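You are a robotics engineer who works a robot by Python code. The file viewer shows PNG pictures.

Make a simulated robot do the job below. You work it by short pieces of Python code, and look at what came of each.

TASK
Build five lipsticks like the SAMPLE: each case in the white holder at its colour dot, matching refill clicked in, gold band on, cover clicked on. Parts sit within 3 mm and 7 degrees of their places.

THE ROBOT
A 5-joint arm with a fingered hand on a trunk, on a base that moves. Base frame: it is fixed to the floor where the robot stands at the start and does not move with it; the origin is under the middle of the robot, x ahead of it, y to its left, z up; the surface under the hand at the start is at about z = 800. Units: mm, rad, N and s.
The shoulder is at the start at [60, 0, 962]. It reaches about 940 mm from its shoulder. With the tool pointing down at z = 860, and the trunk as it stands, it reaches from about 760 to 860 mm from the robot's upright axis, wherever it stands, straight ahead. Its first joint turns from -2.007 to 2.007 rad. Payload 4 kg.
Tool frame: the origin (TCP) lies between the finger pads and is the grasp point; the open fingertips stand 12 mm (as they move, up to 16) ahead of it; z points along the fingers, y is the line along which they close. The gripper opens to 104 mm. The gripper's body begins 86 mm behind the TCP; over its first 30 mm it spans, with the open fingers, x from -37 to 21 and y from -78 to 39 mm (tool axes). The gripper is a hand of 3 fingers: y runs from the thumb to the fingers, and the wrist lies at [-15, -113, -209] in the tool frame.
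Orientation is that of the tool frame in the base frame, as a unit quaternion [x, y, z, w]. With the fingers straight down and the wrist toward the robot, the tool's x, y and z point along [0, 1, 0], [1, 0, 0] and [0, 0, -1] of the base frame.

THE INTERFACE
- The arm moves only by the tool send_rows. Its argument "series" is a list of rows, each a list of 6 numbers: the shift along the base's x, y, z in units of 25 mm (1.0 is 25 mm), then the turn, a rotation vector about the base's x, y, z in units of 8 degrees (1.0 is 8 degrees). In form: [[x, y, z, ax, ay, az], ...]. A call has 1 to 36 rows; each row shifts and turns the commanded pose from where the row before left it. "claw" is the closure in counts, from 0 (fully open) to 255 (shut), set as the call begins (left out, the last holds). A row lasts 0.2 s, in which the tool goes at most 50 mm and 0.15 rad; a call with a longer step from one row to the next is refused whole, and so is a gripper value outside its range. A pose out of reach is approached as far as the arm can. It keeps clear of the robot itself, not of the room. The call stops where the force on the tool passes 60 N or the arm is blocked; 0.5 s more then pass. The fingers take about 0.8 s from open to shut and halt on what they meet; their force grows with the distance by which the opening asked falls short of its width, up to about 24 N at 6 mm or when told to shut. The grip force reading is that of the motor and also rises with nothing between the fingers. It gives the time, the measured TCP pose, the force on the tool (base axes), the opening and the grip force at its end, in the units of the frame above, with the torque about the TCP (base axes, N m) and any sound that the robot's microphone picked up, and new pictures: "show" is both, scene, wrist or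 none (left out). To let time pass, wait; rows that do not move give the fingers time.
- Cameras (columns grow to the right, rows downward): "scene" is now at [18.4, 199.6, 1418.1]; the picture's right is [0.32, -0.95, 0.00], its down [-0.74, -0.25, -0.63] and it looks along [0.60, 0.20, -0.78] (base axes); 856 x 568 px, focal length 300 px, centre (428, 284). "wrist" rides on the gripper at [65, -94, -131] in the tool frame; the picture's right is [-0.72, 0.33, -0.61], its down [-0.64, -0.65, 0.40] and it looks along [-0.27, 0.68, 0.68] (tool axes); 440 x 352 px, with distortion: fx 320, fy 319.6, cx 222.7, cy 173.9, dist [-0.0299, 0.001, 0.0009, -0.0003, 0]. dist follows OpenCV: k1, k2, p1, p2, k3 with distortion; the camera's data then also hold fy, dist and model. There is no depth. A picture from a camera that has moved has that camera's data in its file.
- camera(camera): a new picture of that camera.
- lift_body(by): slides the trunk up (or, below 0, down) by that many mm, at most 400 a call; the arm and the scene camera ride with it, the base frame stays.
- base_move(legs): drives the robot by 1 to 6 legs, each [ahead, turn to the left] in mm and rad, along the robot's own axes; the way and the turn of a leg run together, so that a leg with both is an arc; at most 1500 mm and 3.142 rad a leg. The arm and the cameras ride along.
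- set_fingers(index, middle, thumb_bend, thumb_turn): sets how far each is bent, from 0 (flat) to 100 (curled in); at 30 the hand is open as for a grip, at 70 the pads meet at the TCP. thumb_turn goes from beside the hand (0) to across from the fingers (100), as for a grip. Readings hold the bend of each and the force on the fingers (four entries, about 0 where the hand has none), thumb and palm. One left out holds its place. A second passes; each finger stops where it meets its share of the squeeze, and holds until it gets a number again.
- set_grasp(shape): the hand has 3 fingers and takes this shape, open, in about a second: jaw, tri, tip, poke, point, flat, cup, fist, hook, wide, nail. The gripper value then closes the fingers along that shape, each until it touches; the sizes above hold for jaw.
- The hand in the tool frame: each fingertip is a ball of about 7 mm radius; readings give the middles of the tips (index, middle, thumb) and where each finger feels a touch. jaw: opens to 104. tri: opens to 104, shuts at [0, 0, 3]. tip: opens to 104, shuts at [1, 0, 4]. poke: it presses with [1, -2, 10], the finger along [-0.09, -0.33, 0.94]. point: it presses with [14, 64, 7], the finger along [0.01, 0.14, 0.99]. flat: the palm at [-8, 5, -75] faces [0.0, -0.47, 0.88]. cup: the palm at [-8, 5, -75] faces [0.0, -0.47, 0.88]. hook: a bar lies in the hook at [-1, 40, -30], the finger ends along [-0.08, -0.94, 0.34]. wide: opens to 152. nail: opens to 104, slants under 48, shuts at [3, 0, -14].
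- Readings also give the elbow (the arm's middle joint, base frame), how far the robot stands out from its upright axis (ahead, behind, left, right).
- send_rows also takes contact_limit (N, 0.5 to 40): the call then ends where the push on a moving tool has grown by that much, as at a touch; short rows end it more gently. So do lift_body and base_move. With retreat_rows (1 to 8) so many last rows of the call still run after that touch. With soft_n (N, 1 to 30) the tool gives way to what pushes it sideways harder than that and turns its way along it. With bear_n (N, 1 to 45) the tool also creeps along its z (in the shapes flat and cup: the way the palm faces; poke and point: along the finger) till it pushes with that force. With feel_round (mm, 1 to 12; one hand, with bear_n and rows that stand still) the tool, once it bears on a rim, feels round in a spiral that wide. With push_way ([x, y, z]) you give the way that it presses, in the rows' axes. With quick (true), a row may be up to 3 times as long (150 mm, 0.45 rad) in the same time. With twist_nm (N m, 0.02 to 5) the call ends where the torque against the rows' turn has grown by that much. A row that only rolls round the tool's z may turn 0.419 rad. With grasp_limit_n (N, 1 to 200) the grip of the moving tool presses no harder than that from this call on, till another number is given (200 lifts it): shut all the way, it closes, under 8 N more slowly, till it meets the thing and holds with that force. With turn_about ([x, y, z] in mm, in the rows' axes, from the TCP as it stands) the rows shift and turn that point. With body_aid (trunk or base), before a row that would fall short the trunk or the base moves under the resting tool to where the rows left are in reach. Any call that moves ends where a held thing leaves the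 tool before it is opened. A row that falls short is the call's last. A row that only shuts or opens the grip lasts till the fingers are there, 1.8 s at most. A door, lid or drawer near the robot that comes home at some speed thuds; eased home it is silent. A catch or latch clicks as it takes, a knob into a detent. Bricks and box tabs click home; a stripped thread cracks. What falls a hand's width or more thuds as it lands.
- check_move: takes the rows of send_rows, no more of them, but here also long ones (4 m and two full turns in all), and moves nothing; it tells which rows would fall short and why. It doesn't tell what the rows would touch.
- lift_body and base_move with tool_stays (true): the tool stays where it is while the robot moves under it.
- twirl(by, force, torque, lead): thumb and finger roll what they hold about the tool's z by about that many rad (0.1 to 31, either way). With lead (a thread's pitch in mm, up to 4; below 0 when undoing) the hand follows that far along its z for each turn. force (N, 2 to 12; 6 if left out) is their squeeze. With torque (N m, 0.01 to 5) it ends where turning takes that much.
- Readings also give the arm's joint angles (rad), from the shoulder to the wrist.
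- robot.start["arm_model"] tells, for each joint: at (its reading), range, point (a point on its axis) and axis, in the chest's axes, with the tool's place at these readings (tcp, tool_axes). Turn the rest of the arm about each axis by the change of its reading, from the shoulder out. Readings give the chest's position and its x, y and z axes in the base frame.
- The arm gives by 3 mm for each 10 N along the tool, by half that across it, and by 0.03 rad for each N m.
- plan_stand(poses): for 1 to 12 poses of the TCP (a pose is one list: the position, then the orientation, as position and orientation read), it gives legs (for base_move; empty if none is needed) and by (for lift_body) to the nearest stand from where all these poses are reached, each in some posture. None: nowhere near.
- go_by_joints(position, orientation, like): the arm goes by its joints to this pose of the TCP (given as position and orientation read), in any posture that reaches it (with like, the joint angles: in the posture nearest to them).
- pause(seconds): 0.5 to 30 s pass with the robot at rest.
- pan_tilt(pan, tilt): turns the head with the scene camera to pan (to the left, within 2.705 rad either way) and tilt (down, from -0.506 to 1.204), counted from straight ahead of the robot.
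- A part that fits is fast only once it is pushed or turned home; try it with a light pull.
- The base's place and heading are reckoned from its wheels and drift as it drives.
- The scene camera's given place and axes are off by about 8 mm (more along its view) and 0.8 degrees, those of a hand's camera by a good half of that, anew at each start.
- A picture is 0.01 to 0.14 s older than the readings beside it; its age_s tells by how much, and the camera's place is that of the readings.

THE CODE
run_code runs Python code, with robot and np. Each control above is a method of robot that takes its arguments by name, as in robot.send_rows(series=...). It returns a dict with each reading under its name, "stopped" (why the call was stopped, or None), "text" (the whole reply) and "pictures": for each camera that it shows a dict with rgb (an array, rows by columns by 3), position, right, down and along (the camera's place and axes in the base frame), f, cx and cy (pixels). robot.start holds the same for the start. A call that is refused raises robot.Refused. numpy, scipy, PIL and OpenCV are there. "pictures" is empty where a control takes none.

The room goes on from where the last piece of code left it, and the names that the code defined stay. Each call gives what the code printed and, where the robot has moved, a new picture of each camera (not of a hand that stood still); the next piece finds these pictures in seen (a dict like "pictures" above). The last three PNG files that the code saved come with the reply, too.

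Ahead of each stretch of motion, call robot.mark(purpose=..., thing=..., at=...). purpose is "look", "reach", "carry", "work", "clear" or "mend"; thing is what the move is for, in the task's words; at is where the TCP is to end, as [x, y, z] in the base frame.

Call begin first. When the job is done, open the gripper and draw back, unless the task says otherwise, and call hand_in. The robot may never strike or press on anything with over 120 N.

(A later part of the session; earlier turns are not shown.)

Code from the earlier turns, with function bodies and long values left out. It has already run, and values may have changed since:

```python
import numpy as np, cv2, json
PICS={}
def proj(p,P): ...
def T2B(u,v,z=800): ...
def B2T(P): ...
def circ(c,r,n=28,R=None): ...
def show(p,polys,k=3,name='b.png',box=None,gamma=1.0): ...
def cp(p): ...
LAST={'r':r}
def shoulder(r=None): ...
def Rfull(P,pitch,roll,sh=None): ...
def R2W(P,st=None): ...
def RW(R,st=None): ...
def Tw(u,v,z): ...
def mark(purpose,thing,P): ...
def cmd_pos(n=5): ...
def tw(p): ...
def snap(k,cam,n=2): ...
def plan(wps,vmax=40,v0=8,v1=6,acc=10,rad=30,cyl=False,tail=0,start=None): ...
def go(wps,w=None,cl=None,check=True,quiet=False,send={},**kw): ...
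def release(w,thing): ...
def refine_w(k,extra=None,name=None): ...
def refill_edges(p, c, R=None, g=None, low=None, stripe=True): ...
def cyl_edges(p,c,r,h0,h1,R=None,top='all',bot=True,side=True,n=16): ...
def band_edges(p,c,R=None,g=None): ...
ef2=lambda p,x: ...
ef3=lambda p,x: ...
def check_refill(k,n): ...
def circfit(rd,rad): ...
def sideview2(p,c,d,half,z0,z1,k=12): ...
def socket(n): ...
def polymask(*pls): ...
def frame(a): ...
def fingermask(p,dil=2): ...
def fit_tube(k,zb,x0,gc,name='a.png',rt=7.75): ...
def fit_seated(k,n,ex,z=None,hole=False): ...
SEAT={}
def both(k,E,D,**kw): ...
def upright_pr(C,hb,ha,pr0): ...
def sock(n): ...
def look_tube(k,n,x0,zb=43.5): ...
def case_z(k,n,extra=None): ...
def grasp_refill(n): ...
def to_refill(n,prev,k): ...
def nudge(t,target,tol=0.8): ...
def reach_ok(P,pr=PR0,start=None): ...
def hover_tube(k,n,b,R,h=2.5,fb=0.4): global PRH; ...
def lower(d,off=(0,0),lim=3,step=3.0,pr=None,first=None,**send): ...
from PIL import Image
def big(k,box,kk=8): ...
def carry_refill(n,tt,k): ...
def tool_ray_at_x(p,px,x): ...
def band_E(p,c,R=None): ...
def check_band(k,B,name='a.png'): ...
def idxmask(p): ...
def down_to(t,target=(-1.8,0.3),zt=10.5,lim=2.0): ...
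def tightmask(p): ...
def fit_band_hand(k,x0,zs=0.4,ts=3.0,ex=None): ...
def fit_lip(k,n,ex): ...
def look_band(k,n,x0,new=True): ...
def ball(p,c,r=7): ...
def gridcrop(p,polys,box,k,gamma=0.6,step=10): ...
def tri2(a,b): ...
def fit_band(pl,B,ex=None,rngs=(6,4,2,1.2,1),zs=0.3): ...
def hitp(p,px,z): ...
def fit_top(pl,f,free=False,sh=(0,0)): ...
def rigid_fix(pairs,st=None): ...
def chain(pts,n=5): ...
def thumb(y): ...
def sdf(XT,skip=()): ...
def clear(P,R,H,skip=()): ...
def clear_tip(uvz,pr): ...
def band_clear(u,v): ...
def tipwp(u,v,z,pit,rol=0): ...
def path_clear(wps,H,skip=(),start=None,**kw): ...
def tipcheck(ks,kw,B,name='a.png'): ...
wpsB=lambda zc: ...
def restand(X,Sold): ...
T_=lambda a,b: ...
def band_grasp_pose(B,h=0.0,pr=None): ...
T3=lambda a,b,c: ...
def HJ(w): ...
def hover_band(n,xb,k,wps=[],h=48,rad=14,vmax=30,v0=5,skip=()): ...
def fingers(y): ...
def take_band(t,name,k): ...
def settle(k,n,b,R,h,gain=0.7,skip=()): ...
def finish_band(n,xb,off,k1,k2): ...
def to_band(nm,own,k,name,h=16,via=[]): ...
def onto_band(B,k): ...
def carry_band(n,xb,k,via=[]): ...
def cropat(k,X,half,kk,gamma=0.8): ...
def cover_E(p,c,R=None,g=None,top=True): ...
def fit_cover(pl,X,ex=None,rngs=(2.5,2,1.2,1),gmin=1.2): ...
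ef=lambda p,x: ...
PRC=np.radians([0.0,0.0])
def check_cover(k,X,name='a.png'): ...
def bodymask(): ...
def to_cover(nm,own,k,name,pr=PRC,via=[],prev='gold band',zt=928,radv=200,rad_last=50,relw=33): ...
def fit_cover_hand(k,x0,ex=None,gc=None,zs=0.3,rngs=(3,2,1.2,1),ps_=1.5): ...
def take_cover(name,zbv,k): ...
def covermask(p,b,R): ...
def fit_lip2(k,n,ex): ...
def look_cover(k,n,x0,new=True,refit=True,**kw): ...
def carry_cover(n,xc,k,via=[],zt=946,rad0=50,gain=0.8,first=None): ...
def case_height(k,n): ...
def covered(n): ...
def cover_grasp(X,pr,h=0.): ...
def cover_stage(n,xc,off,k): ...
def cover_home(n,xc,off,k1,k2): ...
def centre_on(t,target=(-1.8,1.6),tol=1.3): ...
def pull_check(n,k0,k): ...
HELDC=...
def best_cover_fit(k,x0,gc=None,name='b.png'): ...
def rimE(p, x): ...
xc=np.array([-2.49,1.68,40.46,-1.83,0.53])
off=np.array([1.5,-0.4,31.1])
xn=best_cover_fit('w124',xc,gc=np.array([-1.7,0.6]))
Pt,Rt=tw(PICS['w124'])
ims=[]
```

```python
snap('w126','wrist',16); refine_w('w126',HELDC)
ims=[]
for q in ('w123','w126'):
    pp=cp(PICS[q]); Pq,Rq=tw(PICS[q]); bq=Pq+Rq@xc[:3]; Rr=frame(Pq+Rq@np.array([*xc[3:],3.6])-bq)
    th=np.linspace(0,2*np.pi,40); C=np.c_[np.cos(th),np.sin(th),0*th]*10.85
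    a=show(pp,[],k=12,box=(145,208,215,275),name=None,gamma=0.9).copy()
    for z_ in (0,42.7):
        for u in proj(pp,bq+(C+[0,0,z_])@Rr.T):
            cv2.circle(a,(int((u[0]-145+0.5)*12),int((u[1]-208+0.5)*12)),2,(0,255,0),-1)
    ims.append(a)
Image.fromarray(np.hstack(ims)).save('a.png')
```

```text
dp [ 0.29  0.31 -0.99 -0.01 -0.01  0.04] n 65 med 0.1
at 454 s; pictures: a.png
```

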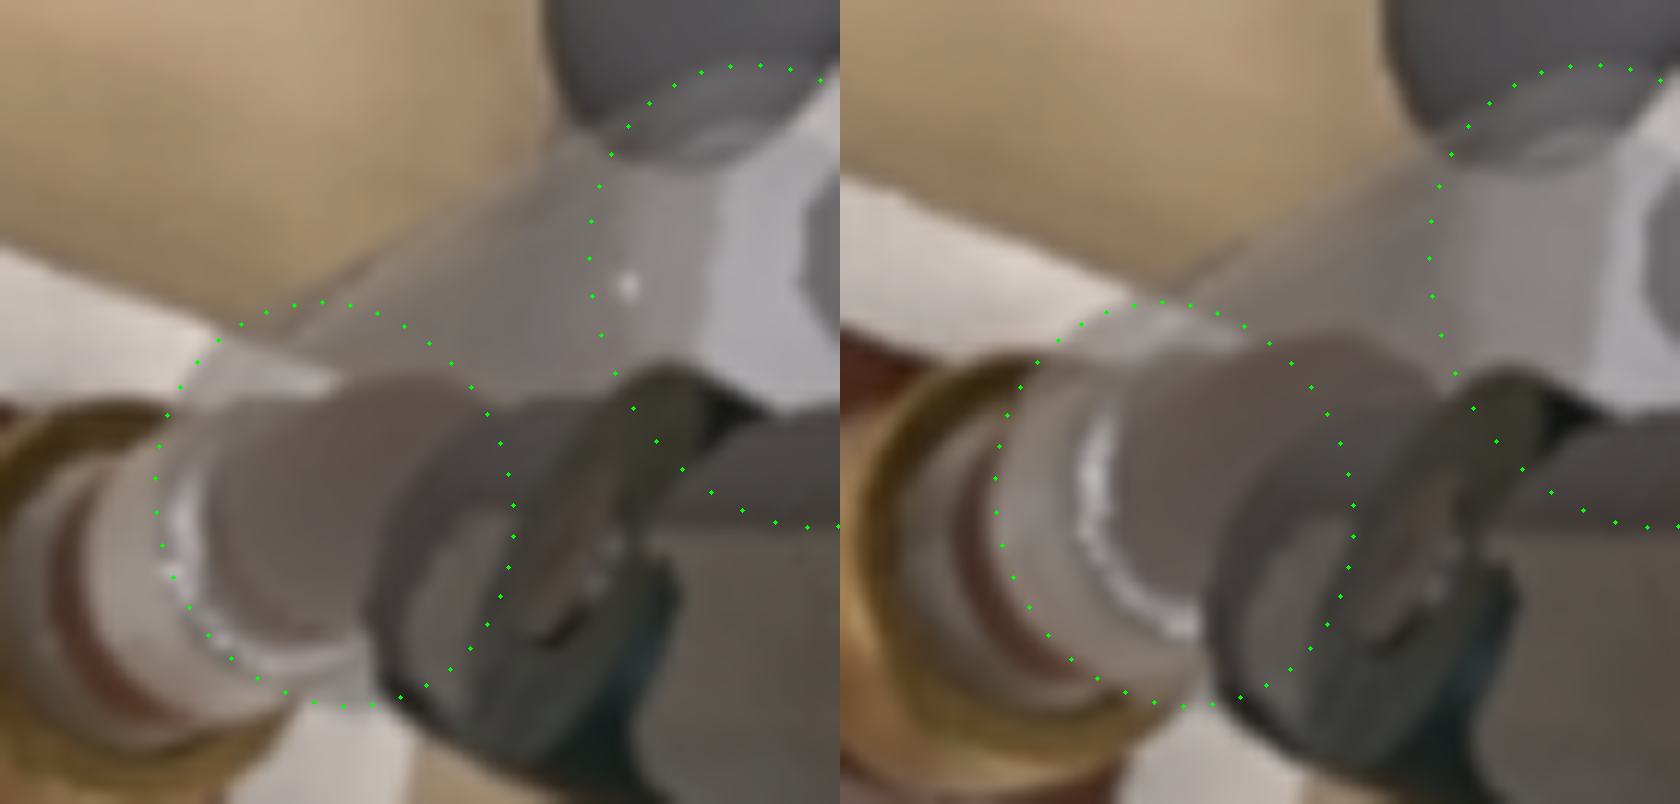

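```python
cover_home('brown',xc,np.array([0.0,0.0,25.1]),'w127','w128')
```

```text
t 456.6 stop None T [492.  181.5 889.3] F [1.2, -1.2, 4.4] w 13.5 g 17.4
   > touch: [[5.0, 9.3, 3.0], [-8.1, 8.5, 4.4], [-0.4, -10.1, 3.3]]
   > heard: snap
   rows 8 err uvz [ 1.4 -0.5  2.6] pr [-1.55  0.9 ] yaw -16.45
went down 19.2 fingers [12.1, 8.7, 0.0, 0.1, 17.3, 0.0]
dp [ 0.52  0.1  -1.59 -0.02 -0.01  0.05] n 63 med 0.11
bottom above case (if no slip) [ 0.71 -0.17  8.16] snap True
t 457.6 stop None T [491.8 181.2 893.9] F [0.3, 0.4, 0.1] w 13.0 g 17.7
   > touch: [[4.1, 10.3, 4.4], [-8.3, 10.0, 5.6], [-0.3, -10.4, 2.9]]
   rows 3 err uvz [ 1.2 -0.9  0.8] pr [-1.87  0.81] yaw -16.45
dp [ 0.18  0.73 -1.49 -0.   -0.    0.03] n 63 med 0.08
hand rose 4.5
t 459.2 stop stopped in row 5: the force on the tool changed by as much as was asked; the commanded pose now lies on the row's line, as far along as the tool got T [492.8 181.7 889.6] F [0.3, -0.5, 2.0] w 13.0 g 17.6
   > touch: [[3.8, 9.7, 3.1], [-7.7, 10.5, 4.1], [-0.4, -9.6, 2.8]]
   > stopped in row 5: the force on the tool changed by as much as was asked; the commanded pose now lies on the row's line, as far along as the tool got
   rows 5 err uvz [ 2.1 -0.3  5.2] pr [-1.65  0.84] yaw -16.45
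went down 5.4 fingers [11.9, 9.5, 0.0, 0.0, 17.3, 0.0]
at 459 s; pictures: scene, wrist, a.png
```

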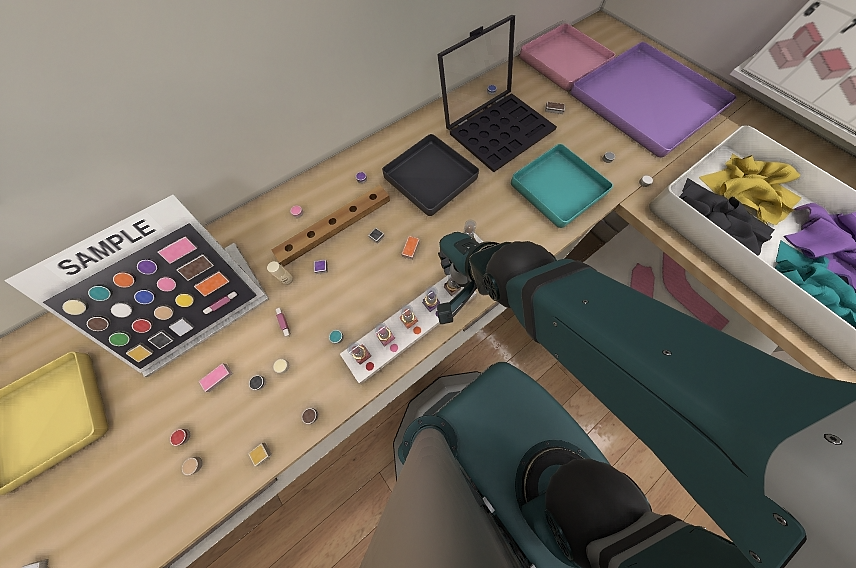

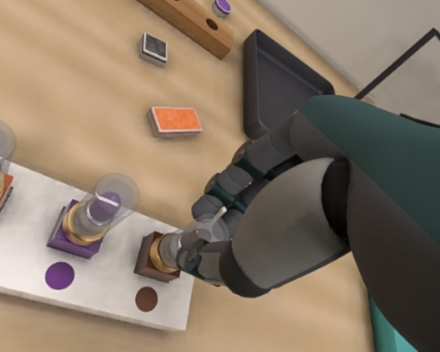

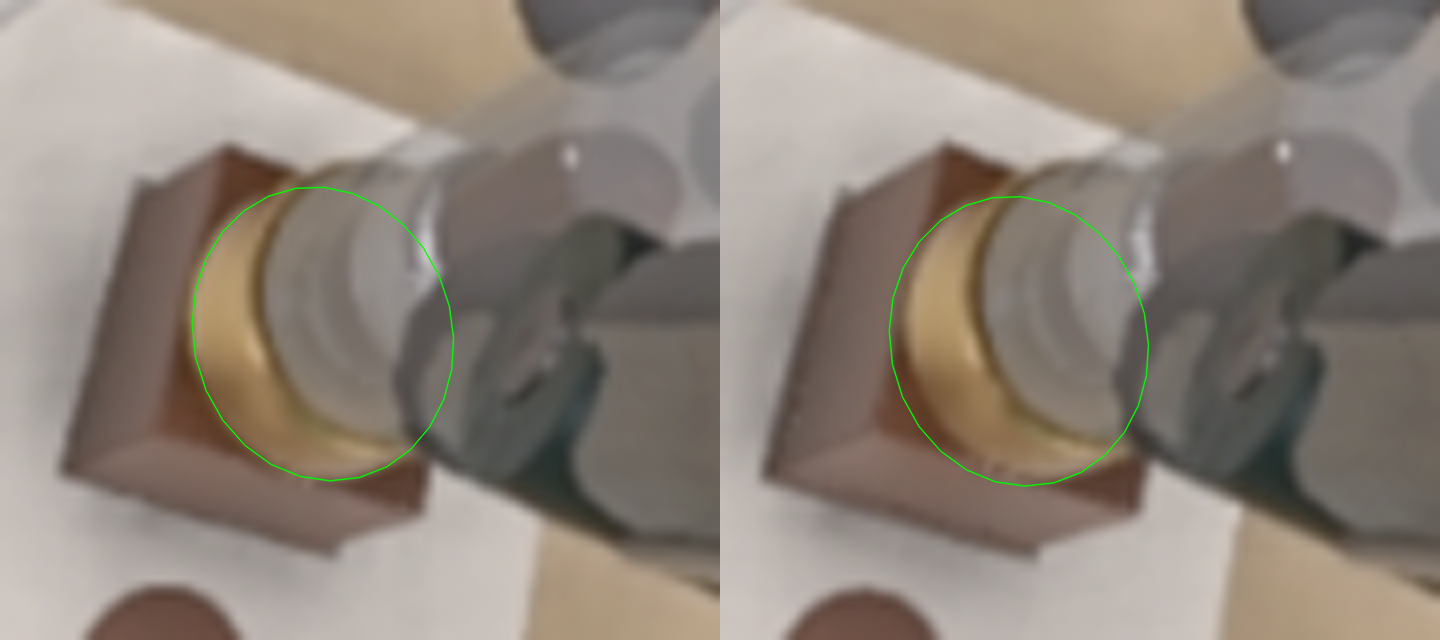

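```python
p=cp(PICS['w128']); Pt,Rt=tw(PICS['w128'])
print([k for k in p.keys()])
cam_t=(p['position']-Pt)@Rt; ax={a:np.array(p[a])@Rt for a in ('right','down','along')}
def predict(P,pr):
    R=RW(Rfull(P,*pr)[0]); Pw=R2W(P); q=dict(p); q['position']=Pw+R@cam_t
    for a in ax: q[a]=R@ax[a]
    return q
for cand in [(470,100,1000),(450,60,1010),(440,40,1020),(420,20,1000),(430,0,1030),(460,90,1040)]:
    P=Tw(*cand); q=predict(P,PRC)
    print(cand,np.linalg.norm((P-shoulder())[:2]).round(),[proj(q,(sock(n)+[0,0,25])[None])[0].round().tolist() for n in ('brown','purple','orange','pink','red')],proj(q,T2B(548,96,890)[None])[0].round())
```

```text
['position', 'right', 'down', 'along', 'f', 'cx', 'cy', 'fy', 'dist', 'model', 'age_s', 'rgb', 'sd', 'st', 'rd', 'tR', 'tP', 'dp']
(470, 100, 1000) 386.0 [[10.0, 238.0], [-87.0, 226.0], [-212.0, 210.0], [-370.0, 187.0], [-582.0, 156.0]] [136. 183.]
(450, 60, 1010) 388.0 [[-61.0, 224.0], [-178.0, 219.0], [-331.0, 213.0], [-530.0, 201.0], [-999.0, 188.0]] [ 77. 158.]
(440, 40, 1020) 391.0 [[-103.0, 224.0], [-229.0, 223.0], [-396.0, 223.0], [-625.0, 221.0], [-1789.0, 248.0]] [ 42. 151.]
(420, 20, 1000) 388.0 [[-158.0, 201.0], [-313.0, 203.0], [-526.0, 208.0], [-1069.0, 221.0], [-38517.0, 1127.0]] [  6. 117.]
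(430, 0, 1030) 408.0 [[-200.0, 239.0], [-357.0, 250.0], [-572.0, 267.0], [-1283.0, 330.0], [-53560.0, 4904.0]] [-33. 147.]
(460, 90, 1040) 381.0 [[-11.0, 241.0], [-101.0, 233.0], [-214.0, 223.0], [-355.0, 208.0], [-536.0, 188.0]] [106. 187.]
at 459 s; pictures: none, as the robot has not moved
```

```python
P0=cmd_pos(3).mean(0); E_=Tw(478,128,1025)
wps=[(np.r_[P0[:2],975],None),(E_,np.radians([-3,0]))]
kw=dict(rad=[45],v0=7,vmax=36,v1=4,acc=7)
print(path_clear(wps,HJ(40),rad=[45],skip=('L_brown',)))
ck=robot.check_move(series=plan(wps,**kw))['text']; assert 'every row is in reach' in ck,ck
release(36,'cover')
mark('clear','brown lipstick',E_)
r=go(wps,**kw)
snap('w129','wrist',12); snap('s39','scene',12)
```

```text
(np.float64(33.3), 'L_purple', [0.0, -28.0, 0.0], [491.0, 182.0, 892.0])
Traceback (most recent call last):
  File "code205", line 5, in <module>
    ck=robot.check_move(series=plan(wps,**kw))['text']; assert 'every row is in reach' in ck,ck
                                                               ^^^^^^^^^^^^^^^^^^^^^^^^^^^^^
AssertionError: would fall short: row 7 (row 7: joint 2 at its end (1 is at the shoulder); short by 10.0 mm and 0.017 rad; the last pose is in reach with the trunk moved by 50.0 mm; with body_aid the robot looks for a place from which the rows are in reach)
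fingertips at the last pose, as now bent (base frame): [[327.0, 410.0, 1020.0], [331.0, 393.0, 1020.0], [301.0, 398.0, 1023.0]]
at 459 s; pictures: scene, wrist
```

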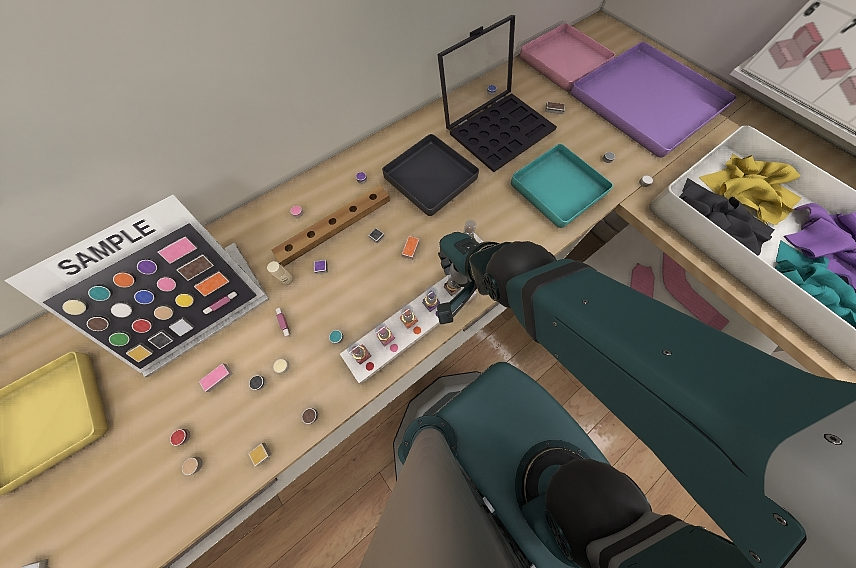

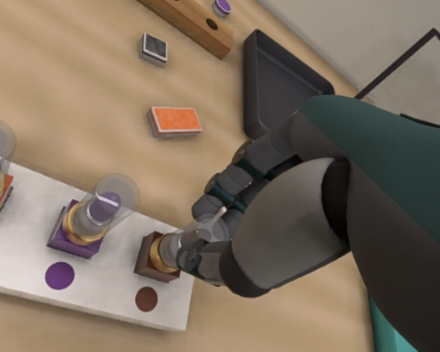

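```python
P0=cmd_pos(3).mean(0)
for cand,pit in [((478,128,1025),-10),((485,125,1015),-6),((490,120,1010),-4),((478,128,1010),-8),((470,110,1010),-10)]:
    E_=Tw(*cand); prE=np.radians([pit,0])
    wps=[(np.r_[P0[:2],965],None),(E_,prE)]
    ck=robot.check_move(series=plan(wps,**kw))['text']; q=predict(E_,prE)
    print(cand,pit,ck[:90].split('\n')[0],[proj(q,(sock(n)+[0,0,25])[None])[0].round().tolist() for n in ('brown','purple')],proj(q,T2B(548,96,890)[None])[0].round())
```

```text
(478, 128, 1025) -10 every row is in reach [[66.0, 229.0], [-6.0, 215.0]] [172. 189.]
(485, 125, 1015) -6 every row is in reach [[54.0, 245.0], [-25.0, 231.0]] [166. 200.]
(490, 120, 1010) -4 every row is in reach [[42.0, 255.0], [-42.0, 241.0]] [160. 206.]
(478, 128, 1010) -8 every row is in reach [[65.0, 232.0], [-11.0, 216.0]] [176. 189.]
(470, 110, 1010) -10 every row is in reach [[46.0, 217.0], [-34.0, 204.0]] [160. 170.]
at 459 s; pictures: scene, wrist
```

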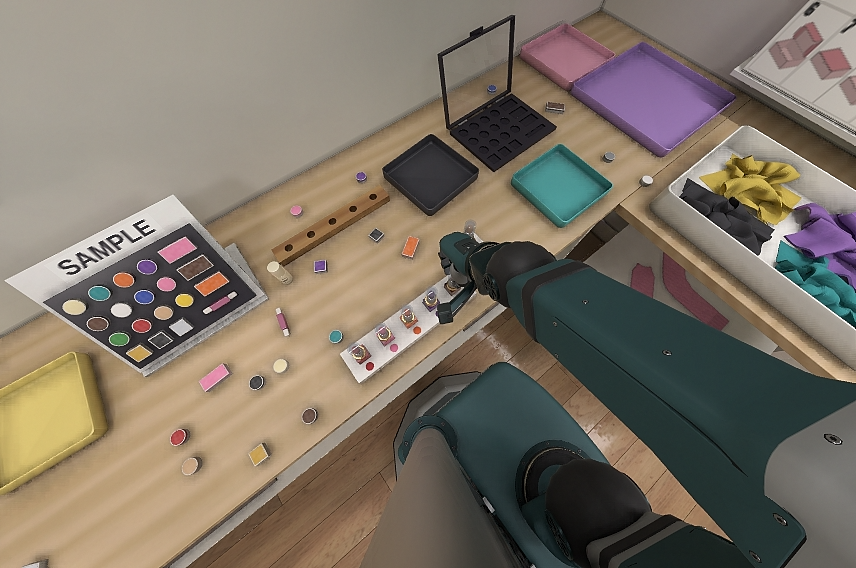

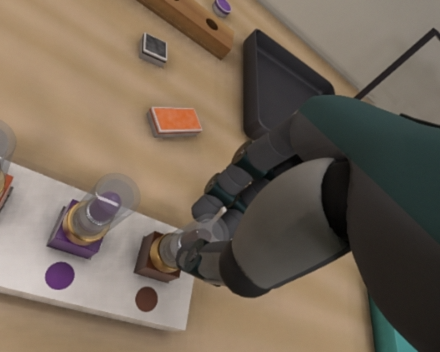

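```python
E_=Tw(478,128,1025); prE=np.radians([-10,0])
wps=[(np.r_[P0[:2],930],None),(np.r_[P0[:2],965],np.radians([-4,0])),(E_,prE)]
kw=dict(rad=[10,30],v0=7,vmax=36,v1=4,acc=7)
c=path_clear(wps,HJ(104),rad=kw['rad'],skip=('L_brown',)); print(c); assert c[0]>12
ck=robot.check_move(series=plan(wps,**kw))['text']; assert 'every row is in reach' in ck,ck
release(36,'cover')
mark('clear','brown lipstick',E_)
r=go(wps,cl=0,**kw)
snap('w129','wrist',12); snap('s39','scene',12)
```

```text
(np.float64(36.4), 'sample', [-11.0, 61.0, -10.0], [491.0, 182.0, 893.0])
t 460.4 stop None T [492.4 182.9 889.6] F [0.19, -0.08, 0.75] w 35.8 g 0.1 finger forces: [0.0, 0.0, 0.1, 0.0, 0.0, 0.1]
t 462.7 stop None T [ 479.5  127.7 1024.4] F [0.1, -0.1, 0.0] w 98.1 g 0.0
   rows 9 err uvz [ 1.5 -0.2 -0.6] pr [-10.12   0.4 ] yaw -24.27
at 475 s; pictures: scene, wrist
```

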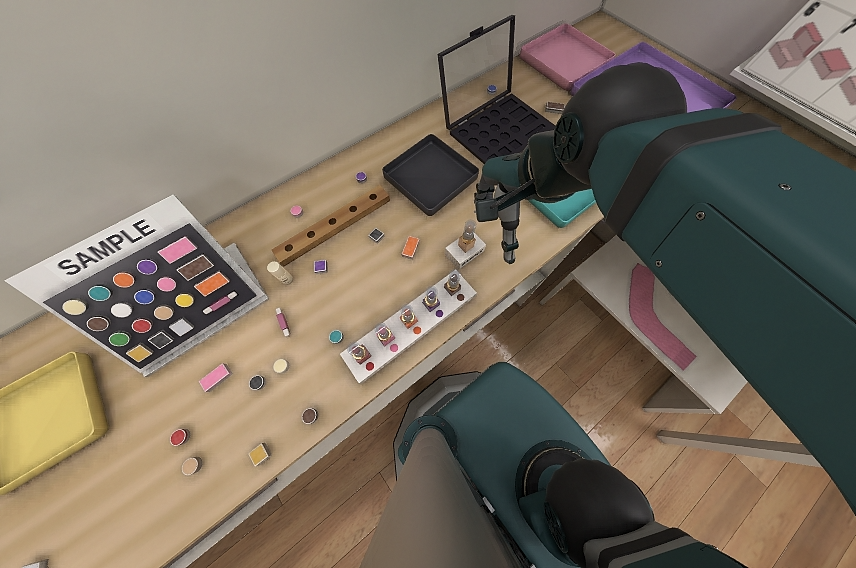

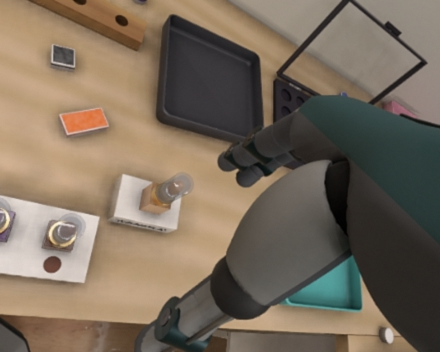

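```python
names=('red','pink','orange','purple','brown')
try: refine_w('w129',HELDC)
except Exception as e: print('refine',e)
p=cp(PICS['s39'])
def outl(p,n): 
    s=sock(n); return [proj(p,circ(s,12.1)),proj(p,circ(s+[0,0,9.5+42.7],10.85))]
A=show(p,[],k=8,box=(335,210,495,390),name=None,gamma=0.85)
Image.fromarray(A).save('a.png')
q=cp(PICS['w129'])
B1=show(q,[],k=7,box=(0,165,200,290),name=None,gamma=0.85)
B2=show(q,outl(q,'brown')+outl(q,'purple'),k=7,box=(0,165,200,290),name=None,gamma=0.85)
Image.fromarray(np.vstack([B1,B2])).save('b.png')
C=show(p,sum([outl(p,n) for n in names],[]),k=9,box=(335,262,485,390),name='c.png',gamma=0.85)
print({n:SEAT[n].round(1).tolist() for n in names})
```

```text
dp [ 0.3  -0.35 -0.58 -0.04 -0.02  0.01] n 51 med 0.13
{'red': [491.5, 403.0, 0.3, 838.9], 'pink': [491.5, 346.6, -0.6, 839.0], 'orange': [490.9, 291.2, -0.8, 838.9], 'purple': [491.6, 235.5, -0.3, 838.9], 'brown': [491.7, 179.6, 0.9, 838.9]}
at 475 s; pictures: a.png, b.png, c.png
```

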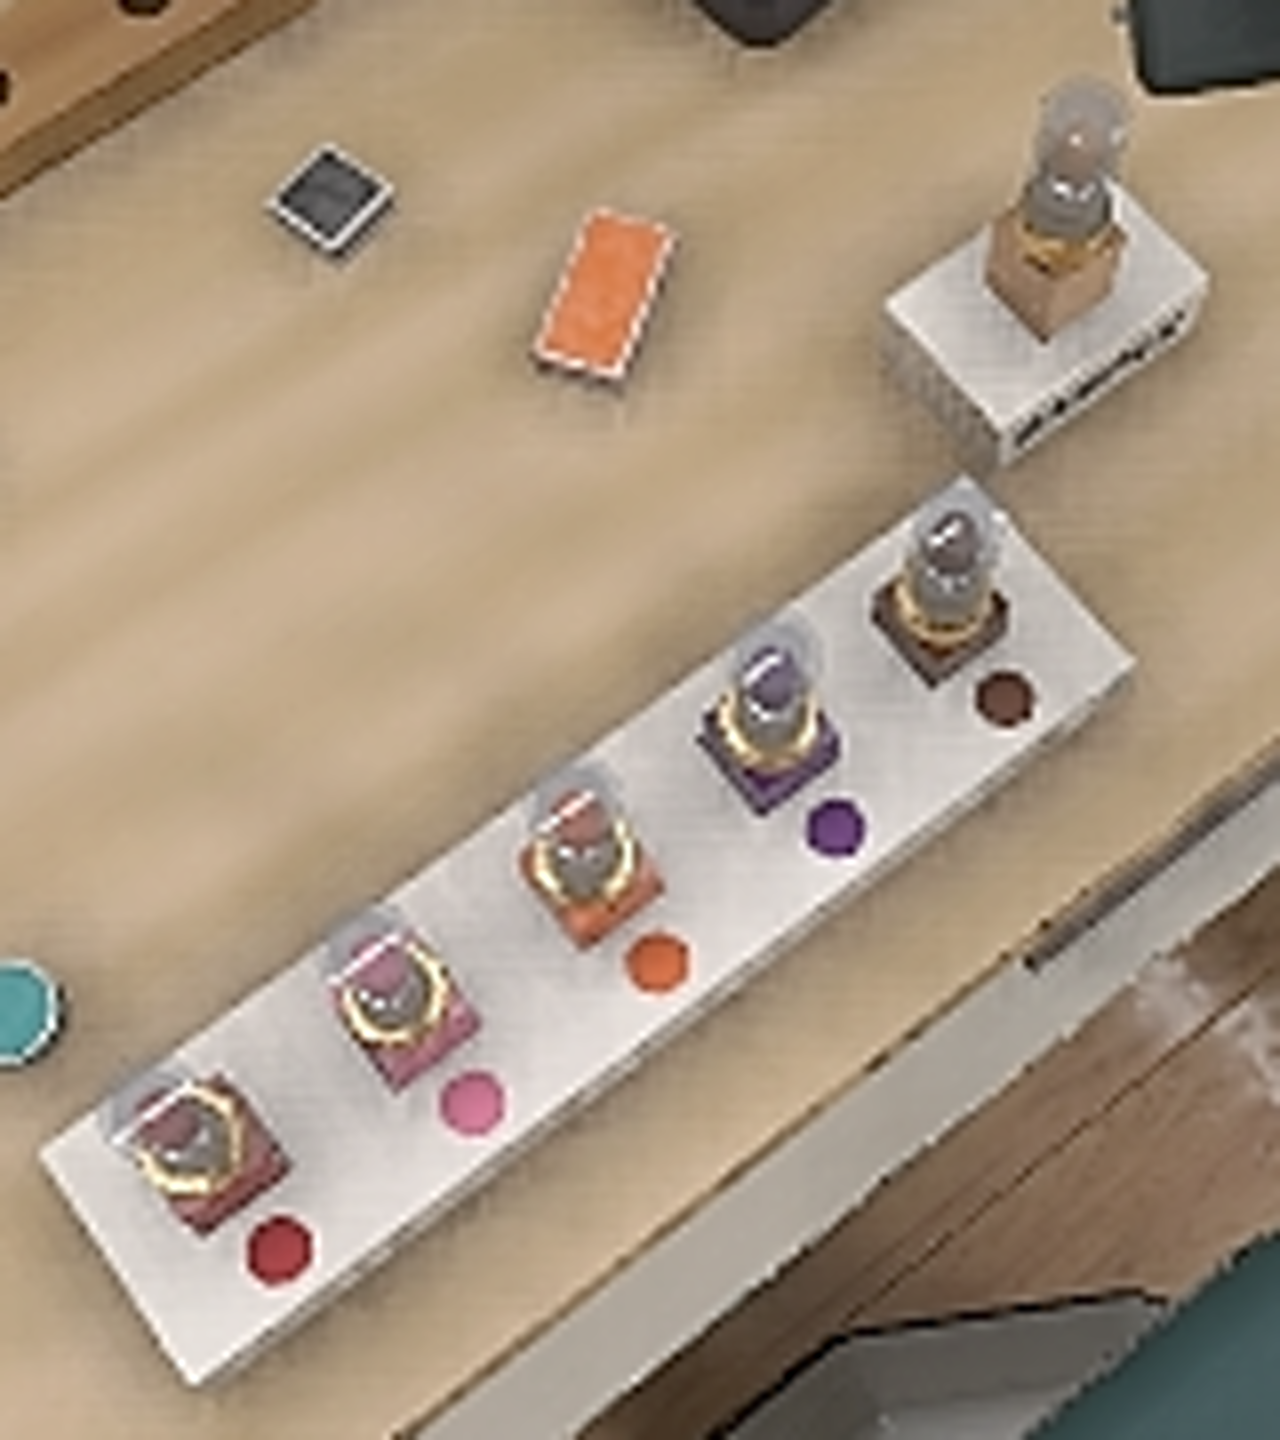

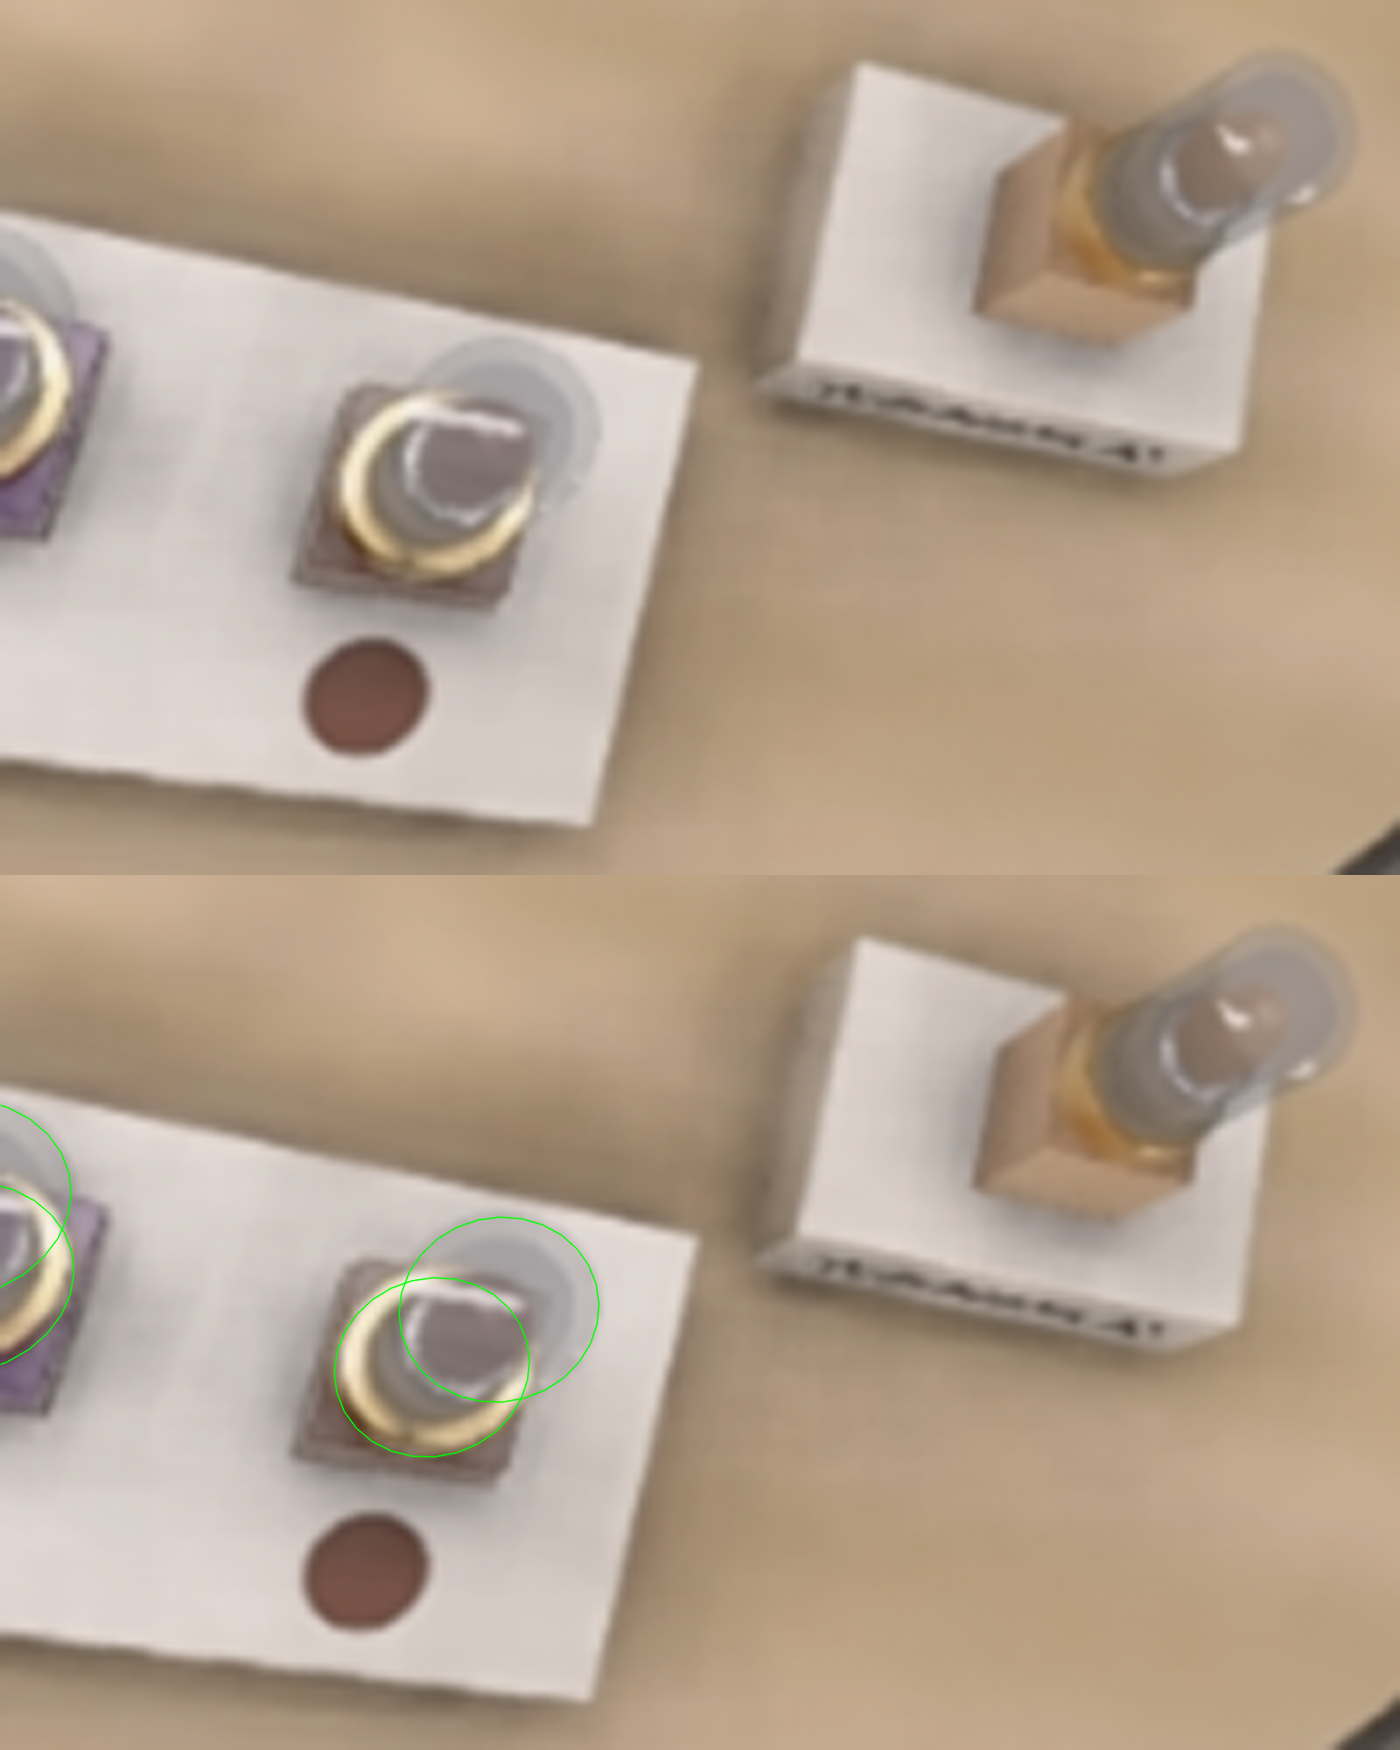

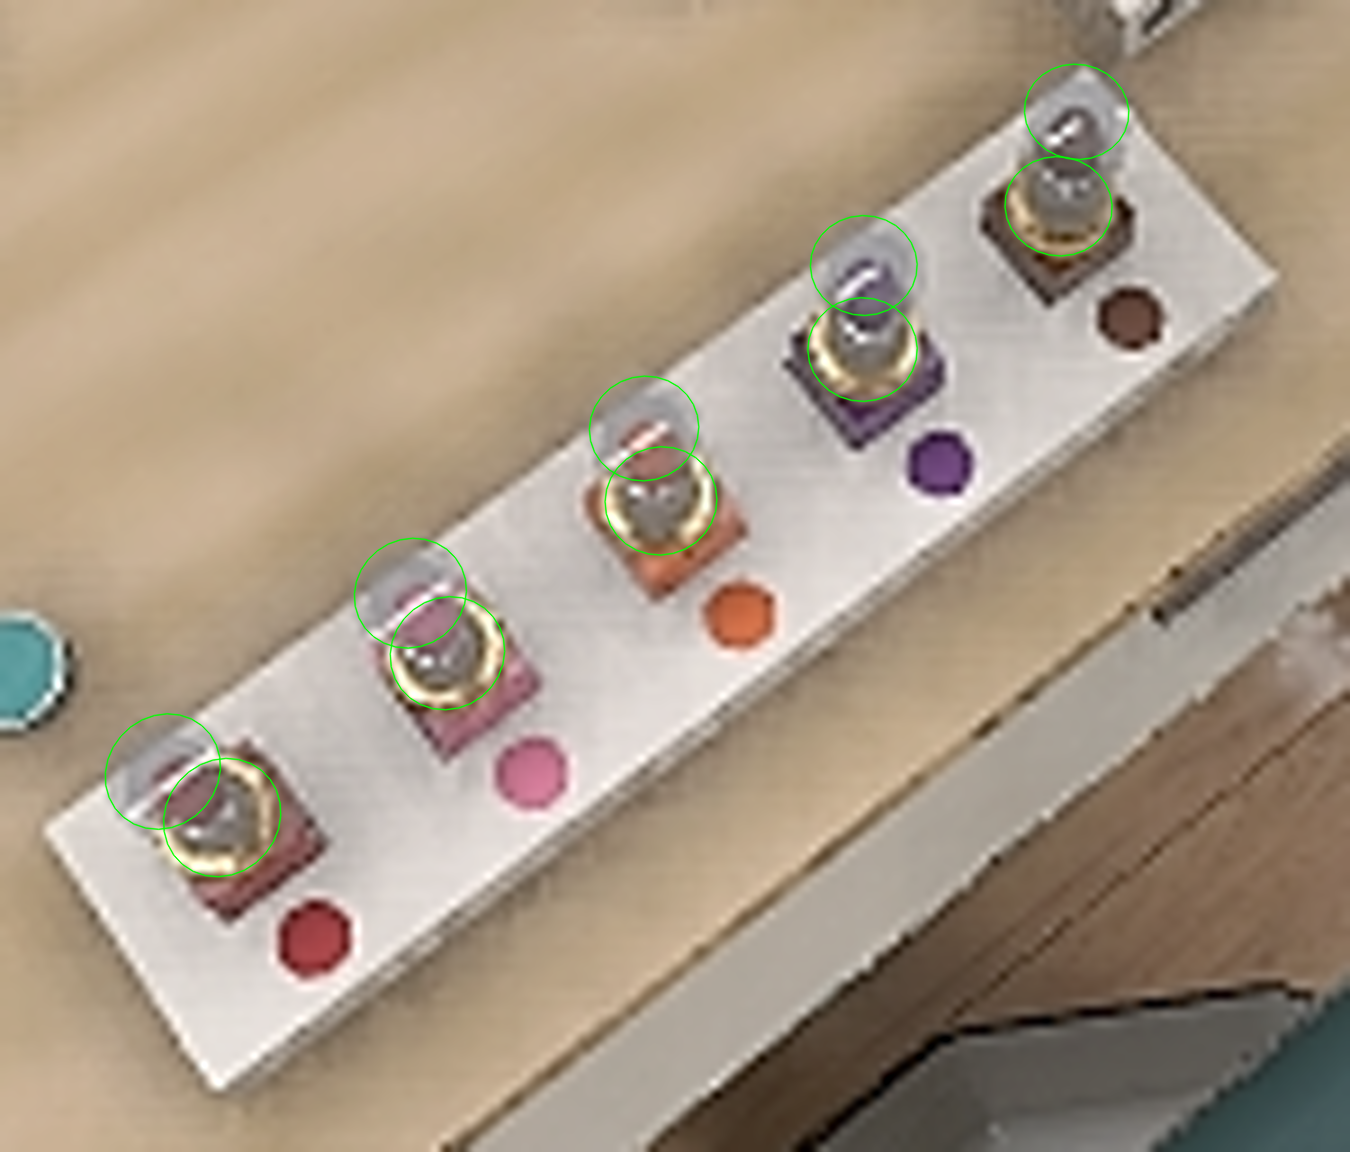

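Request:
hand_in()

```text
Handed in.
```

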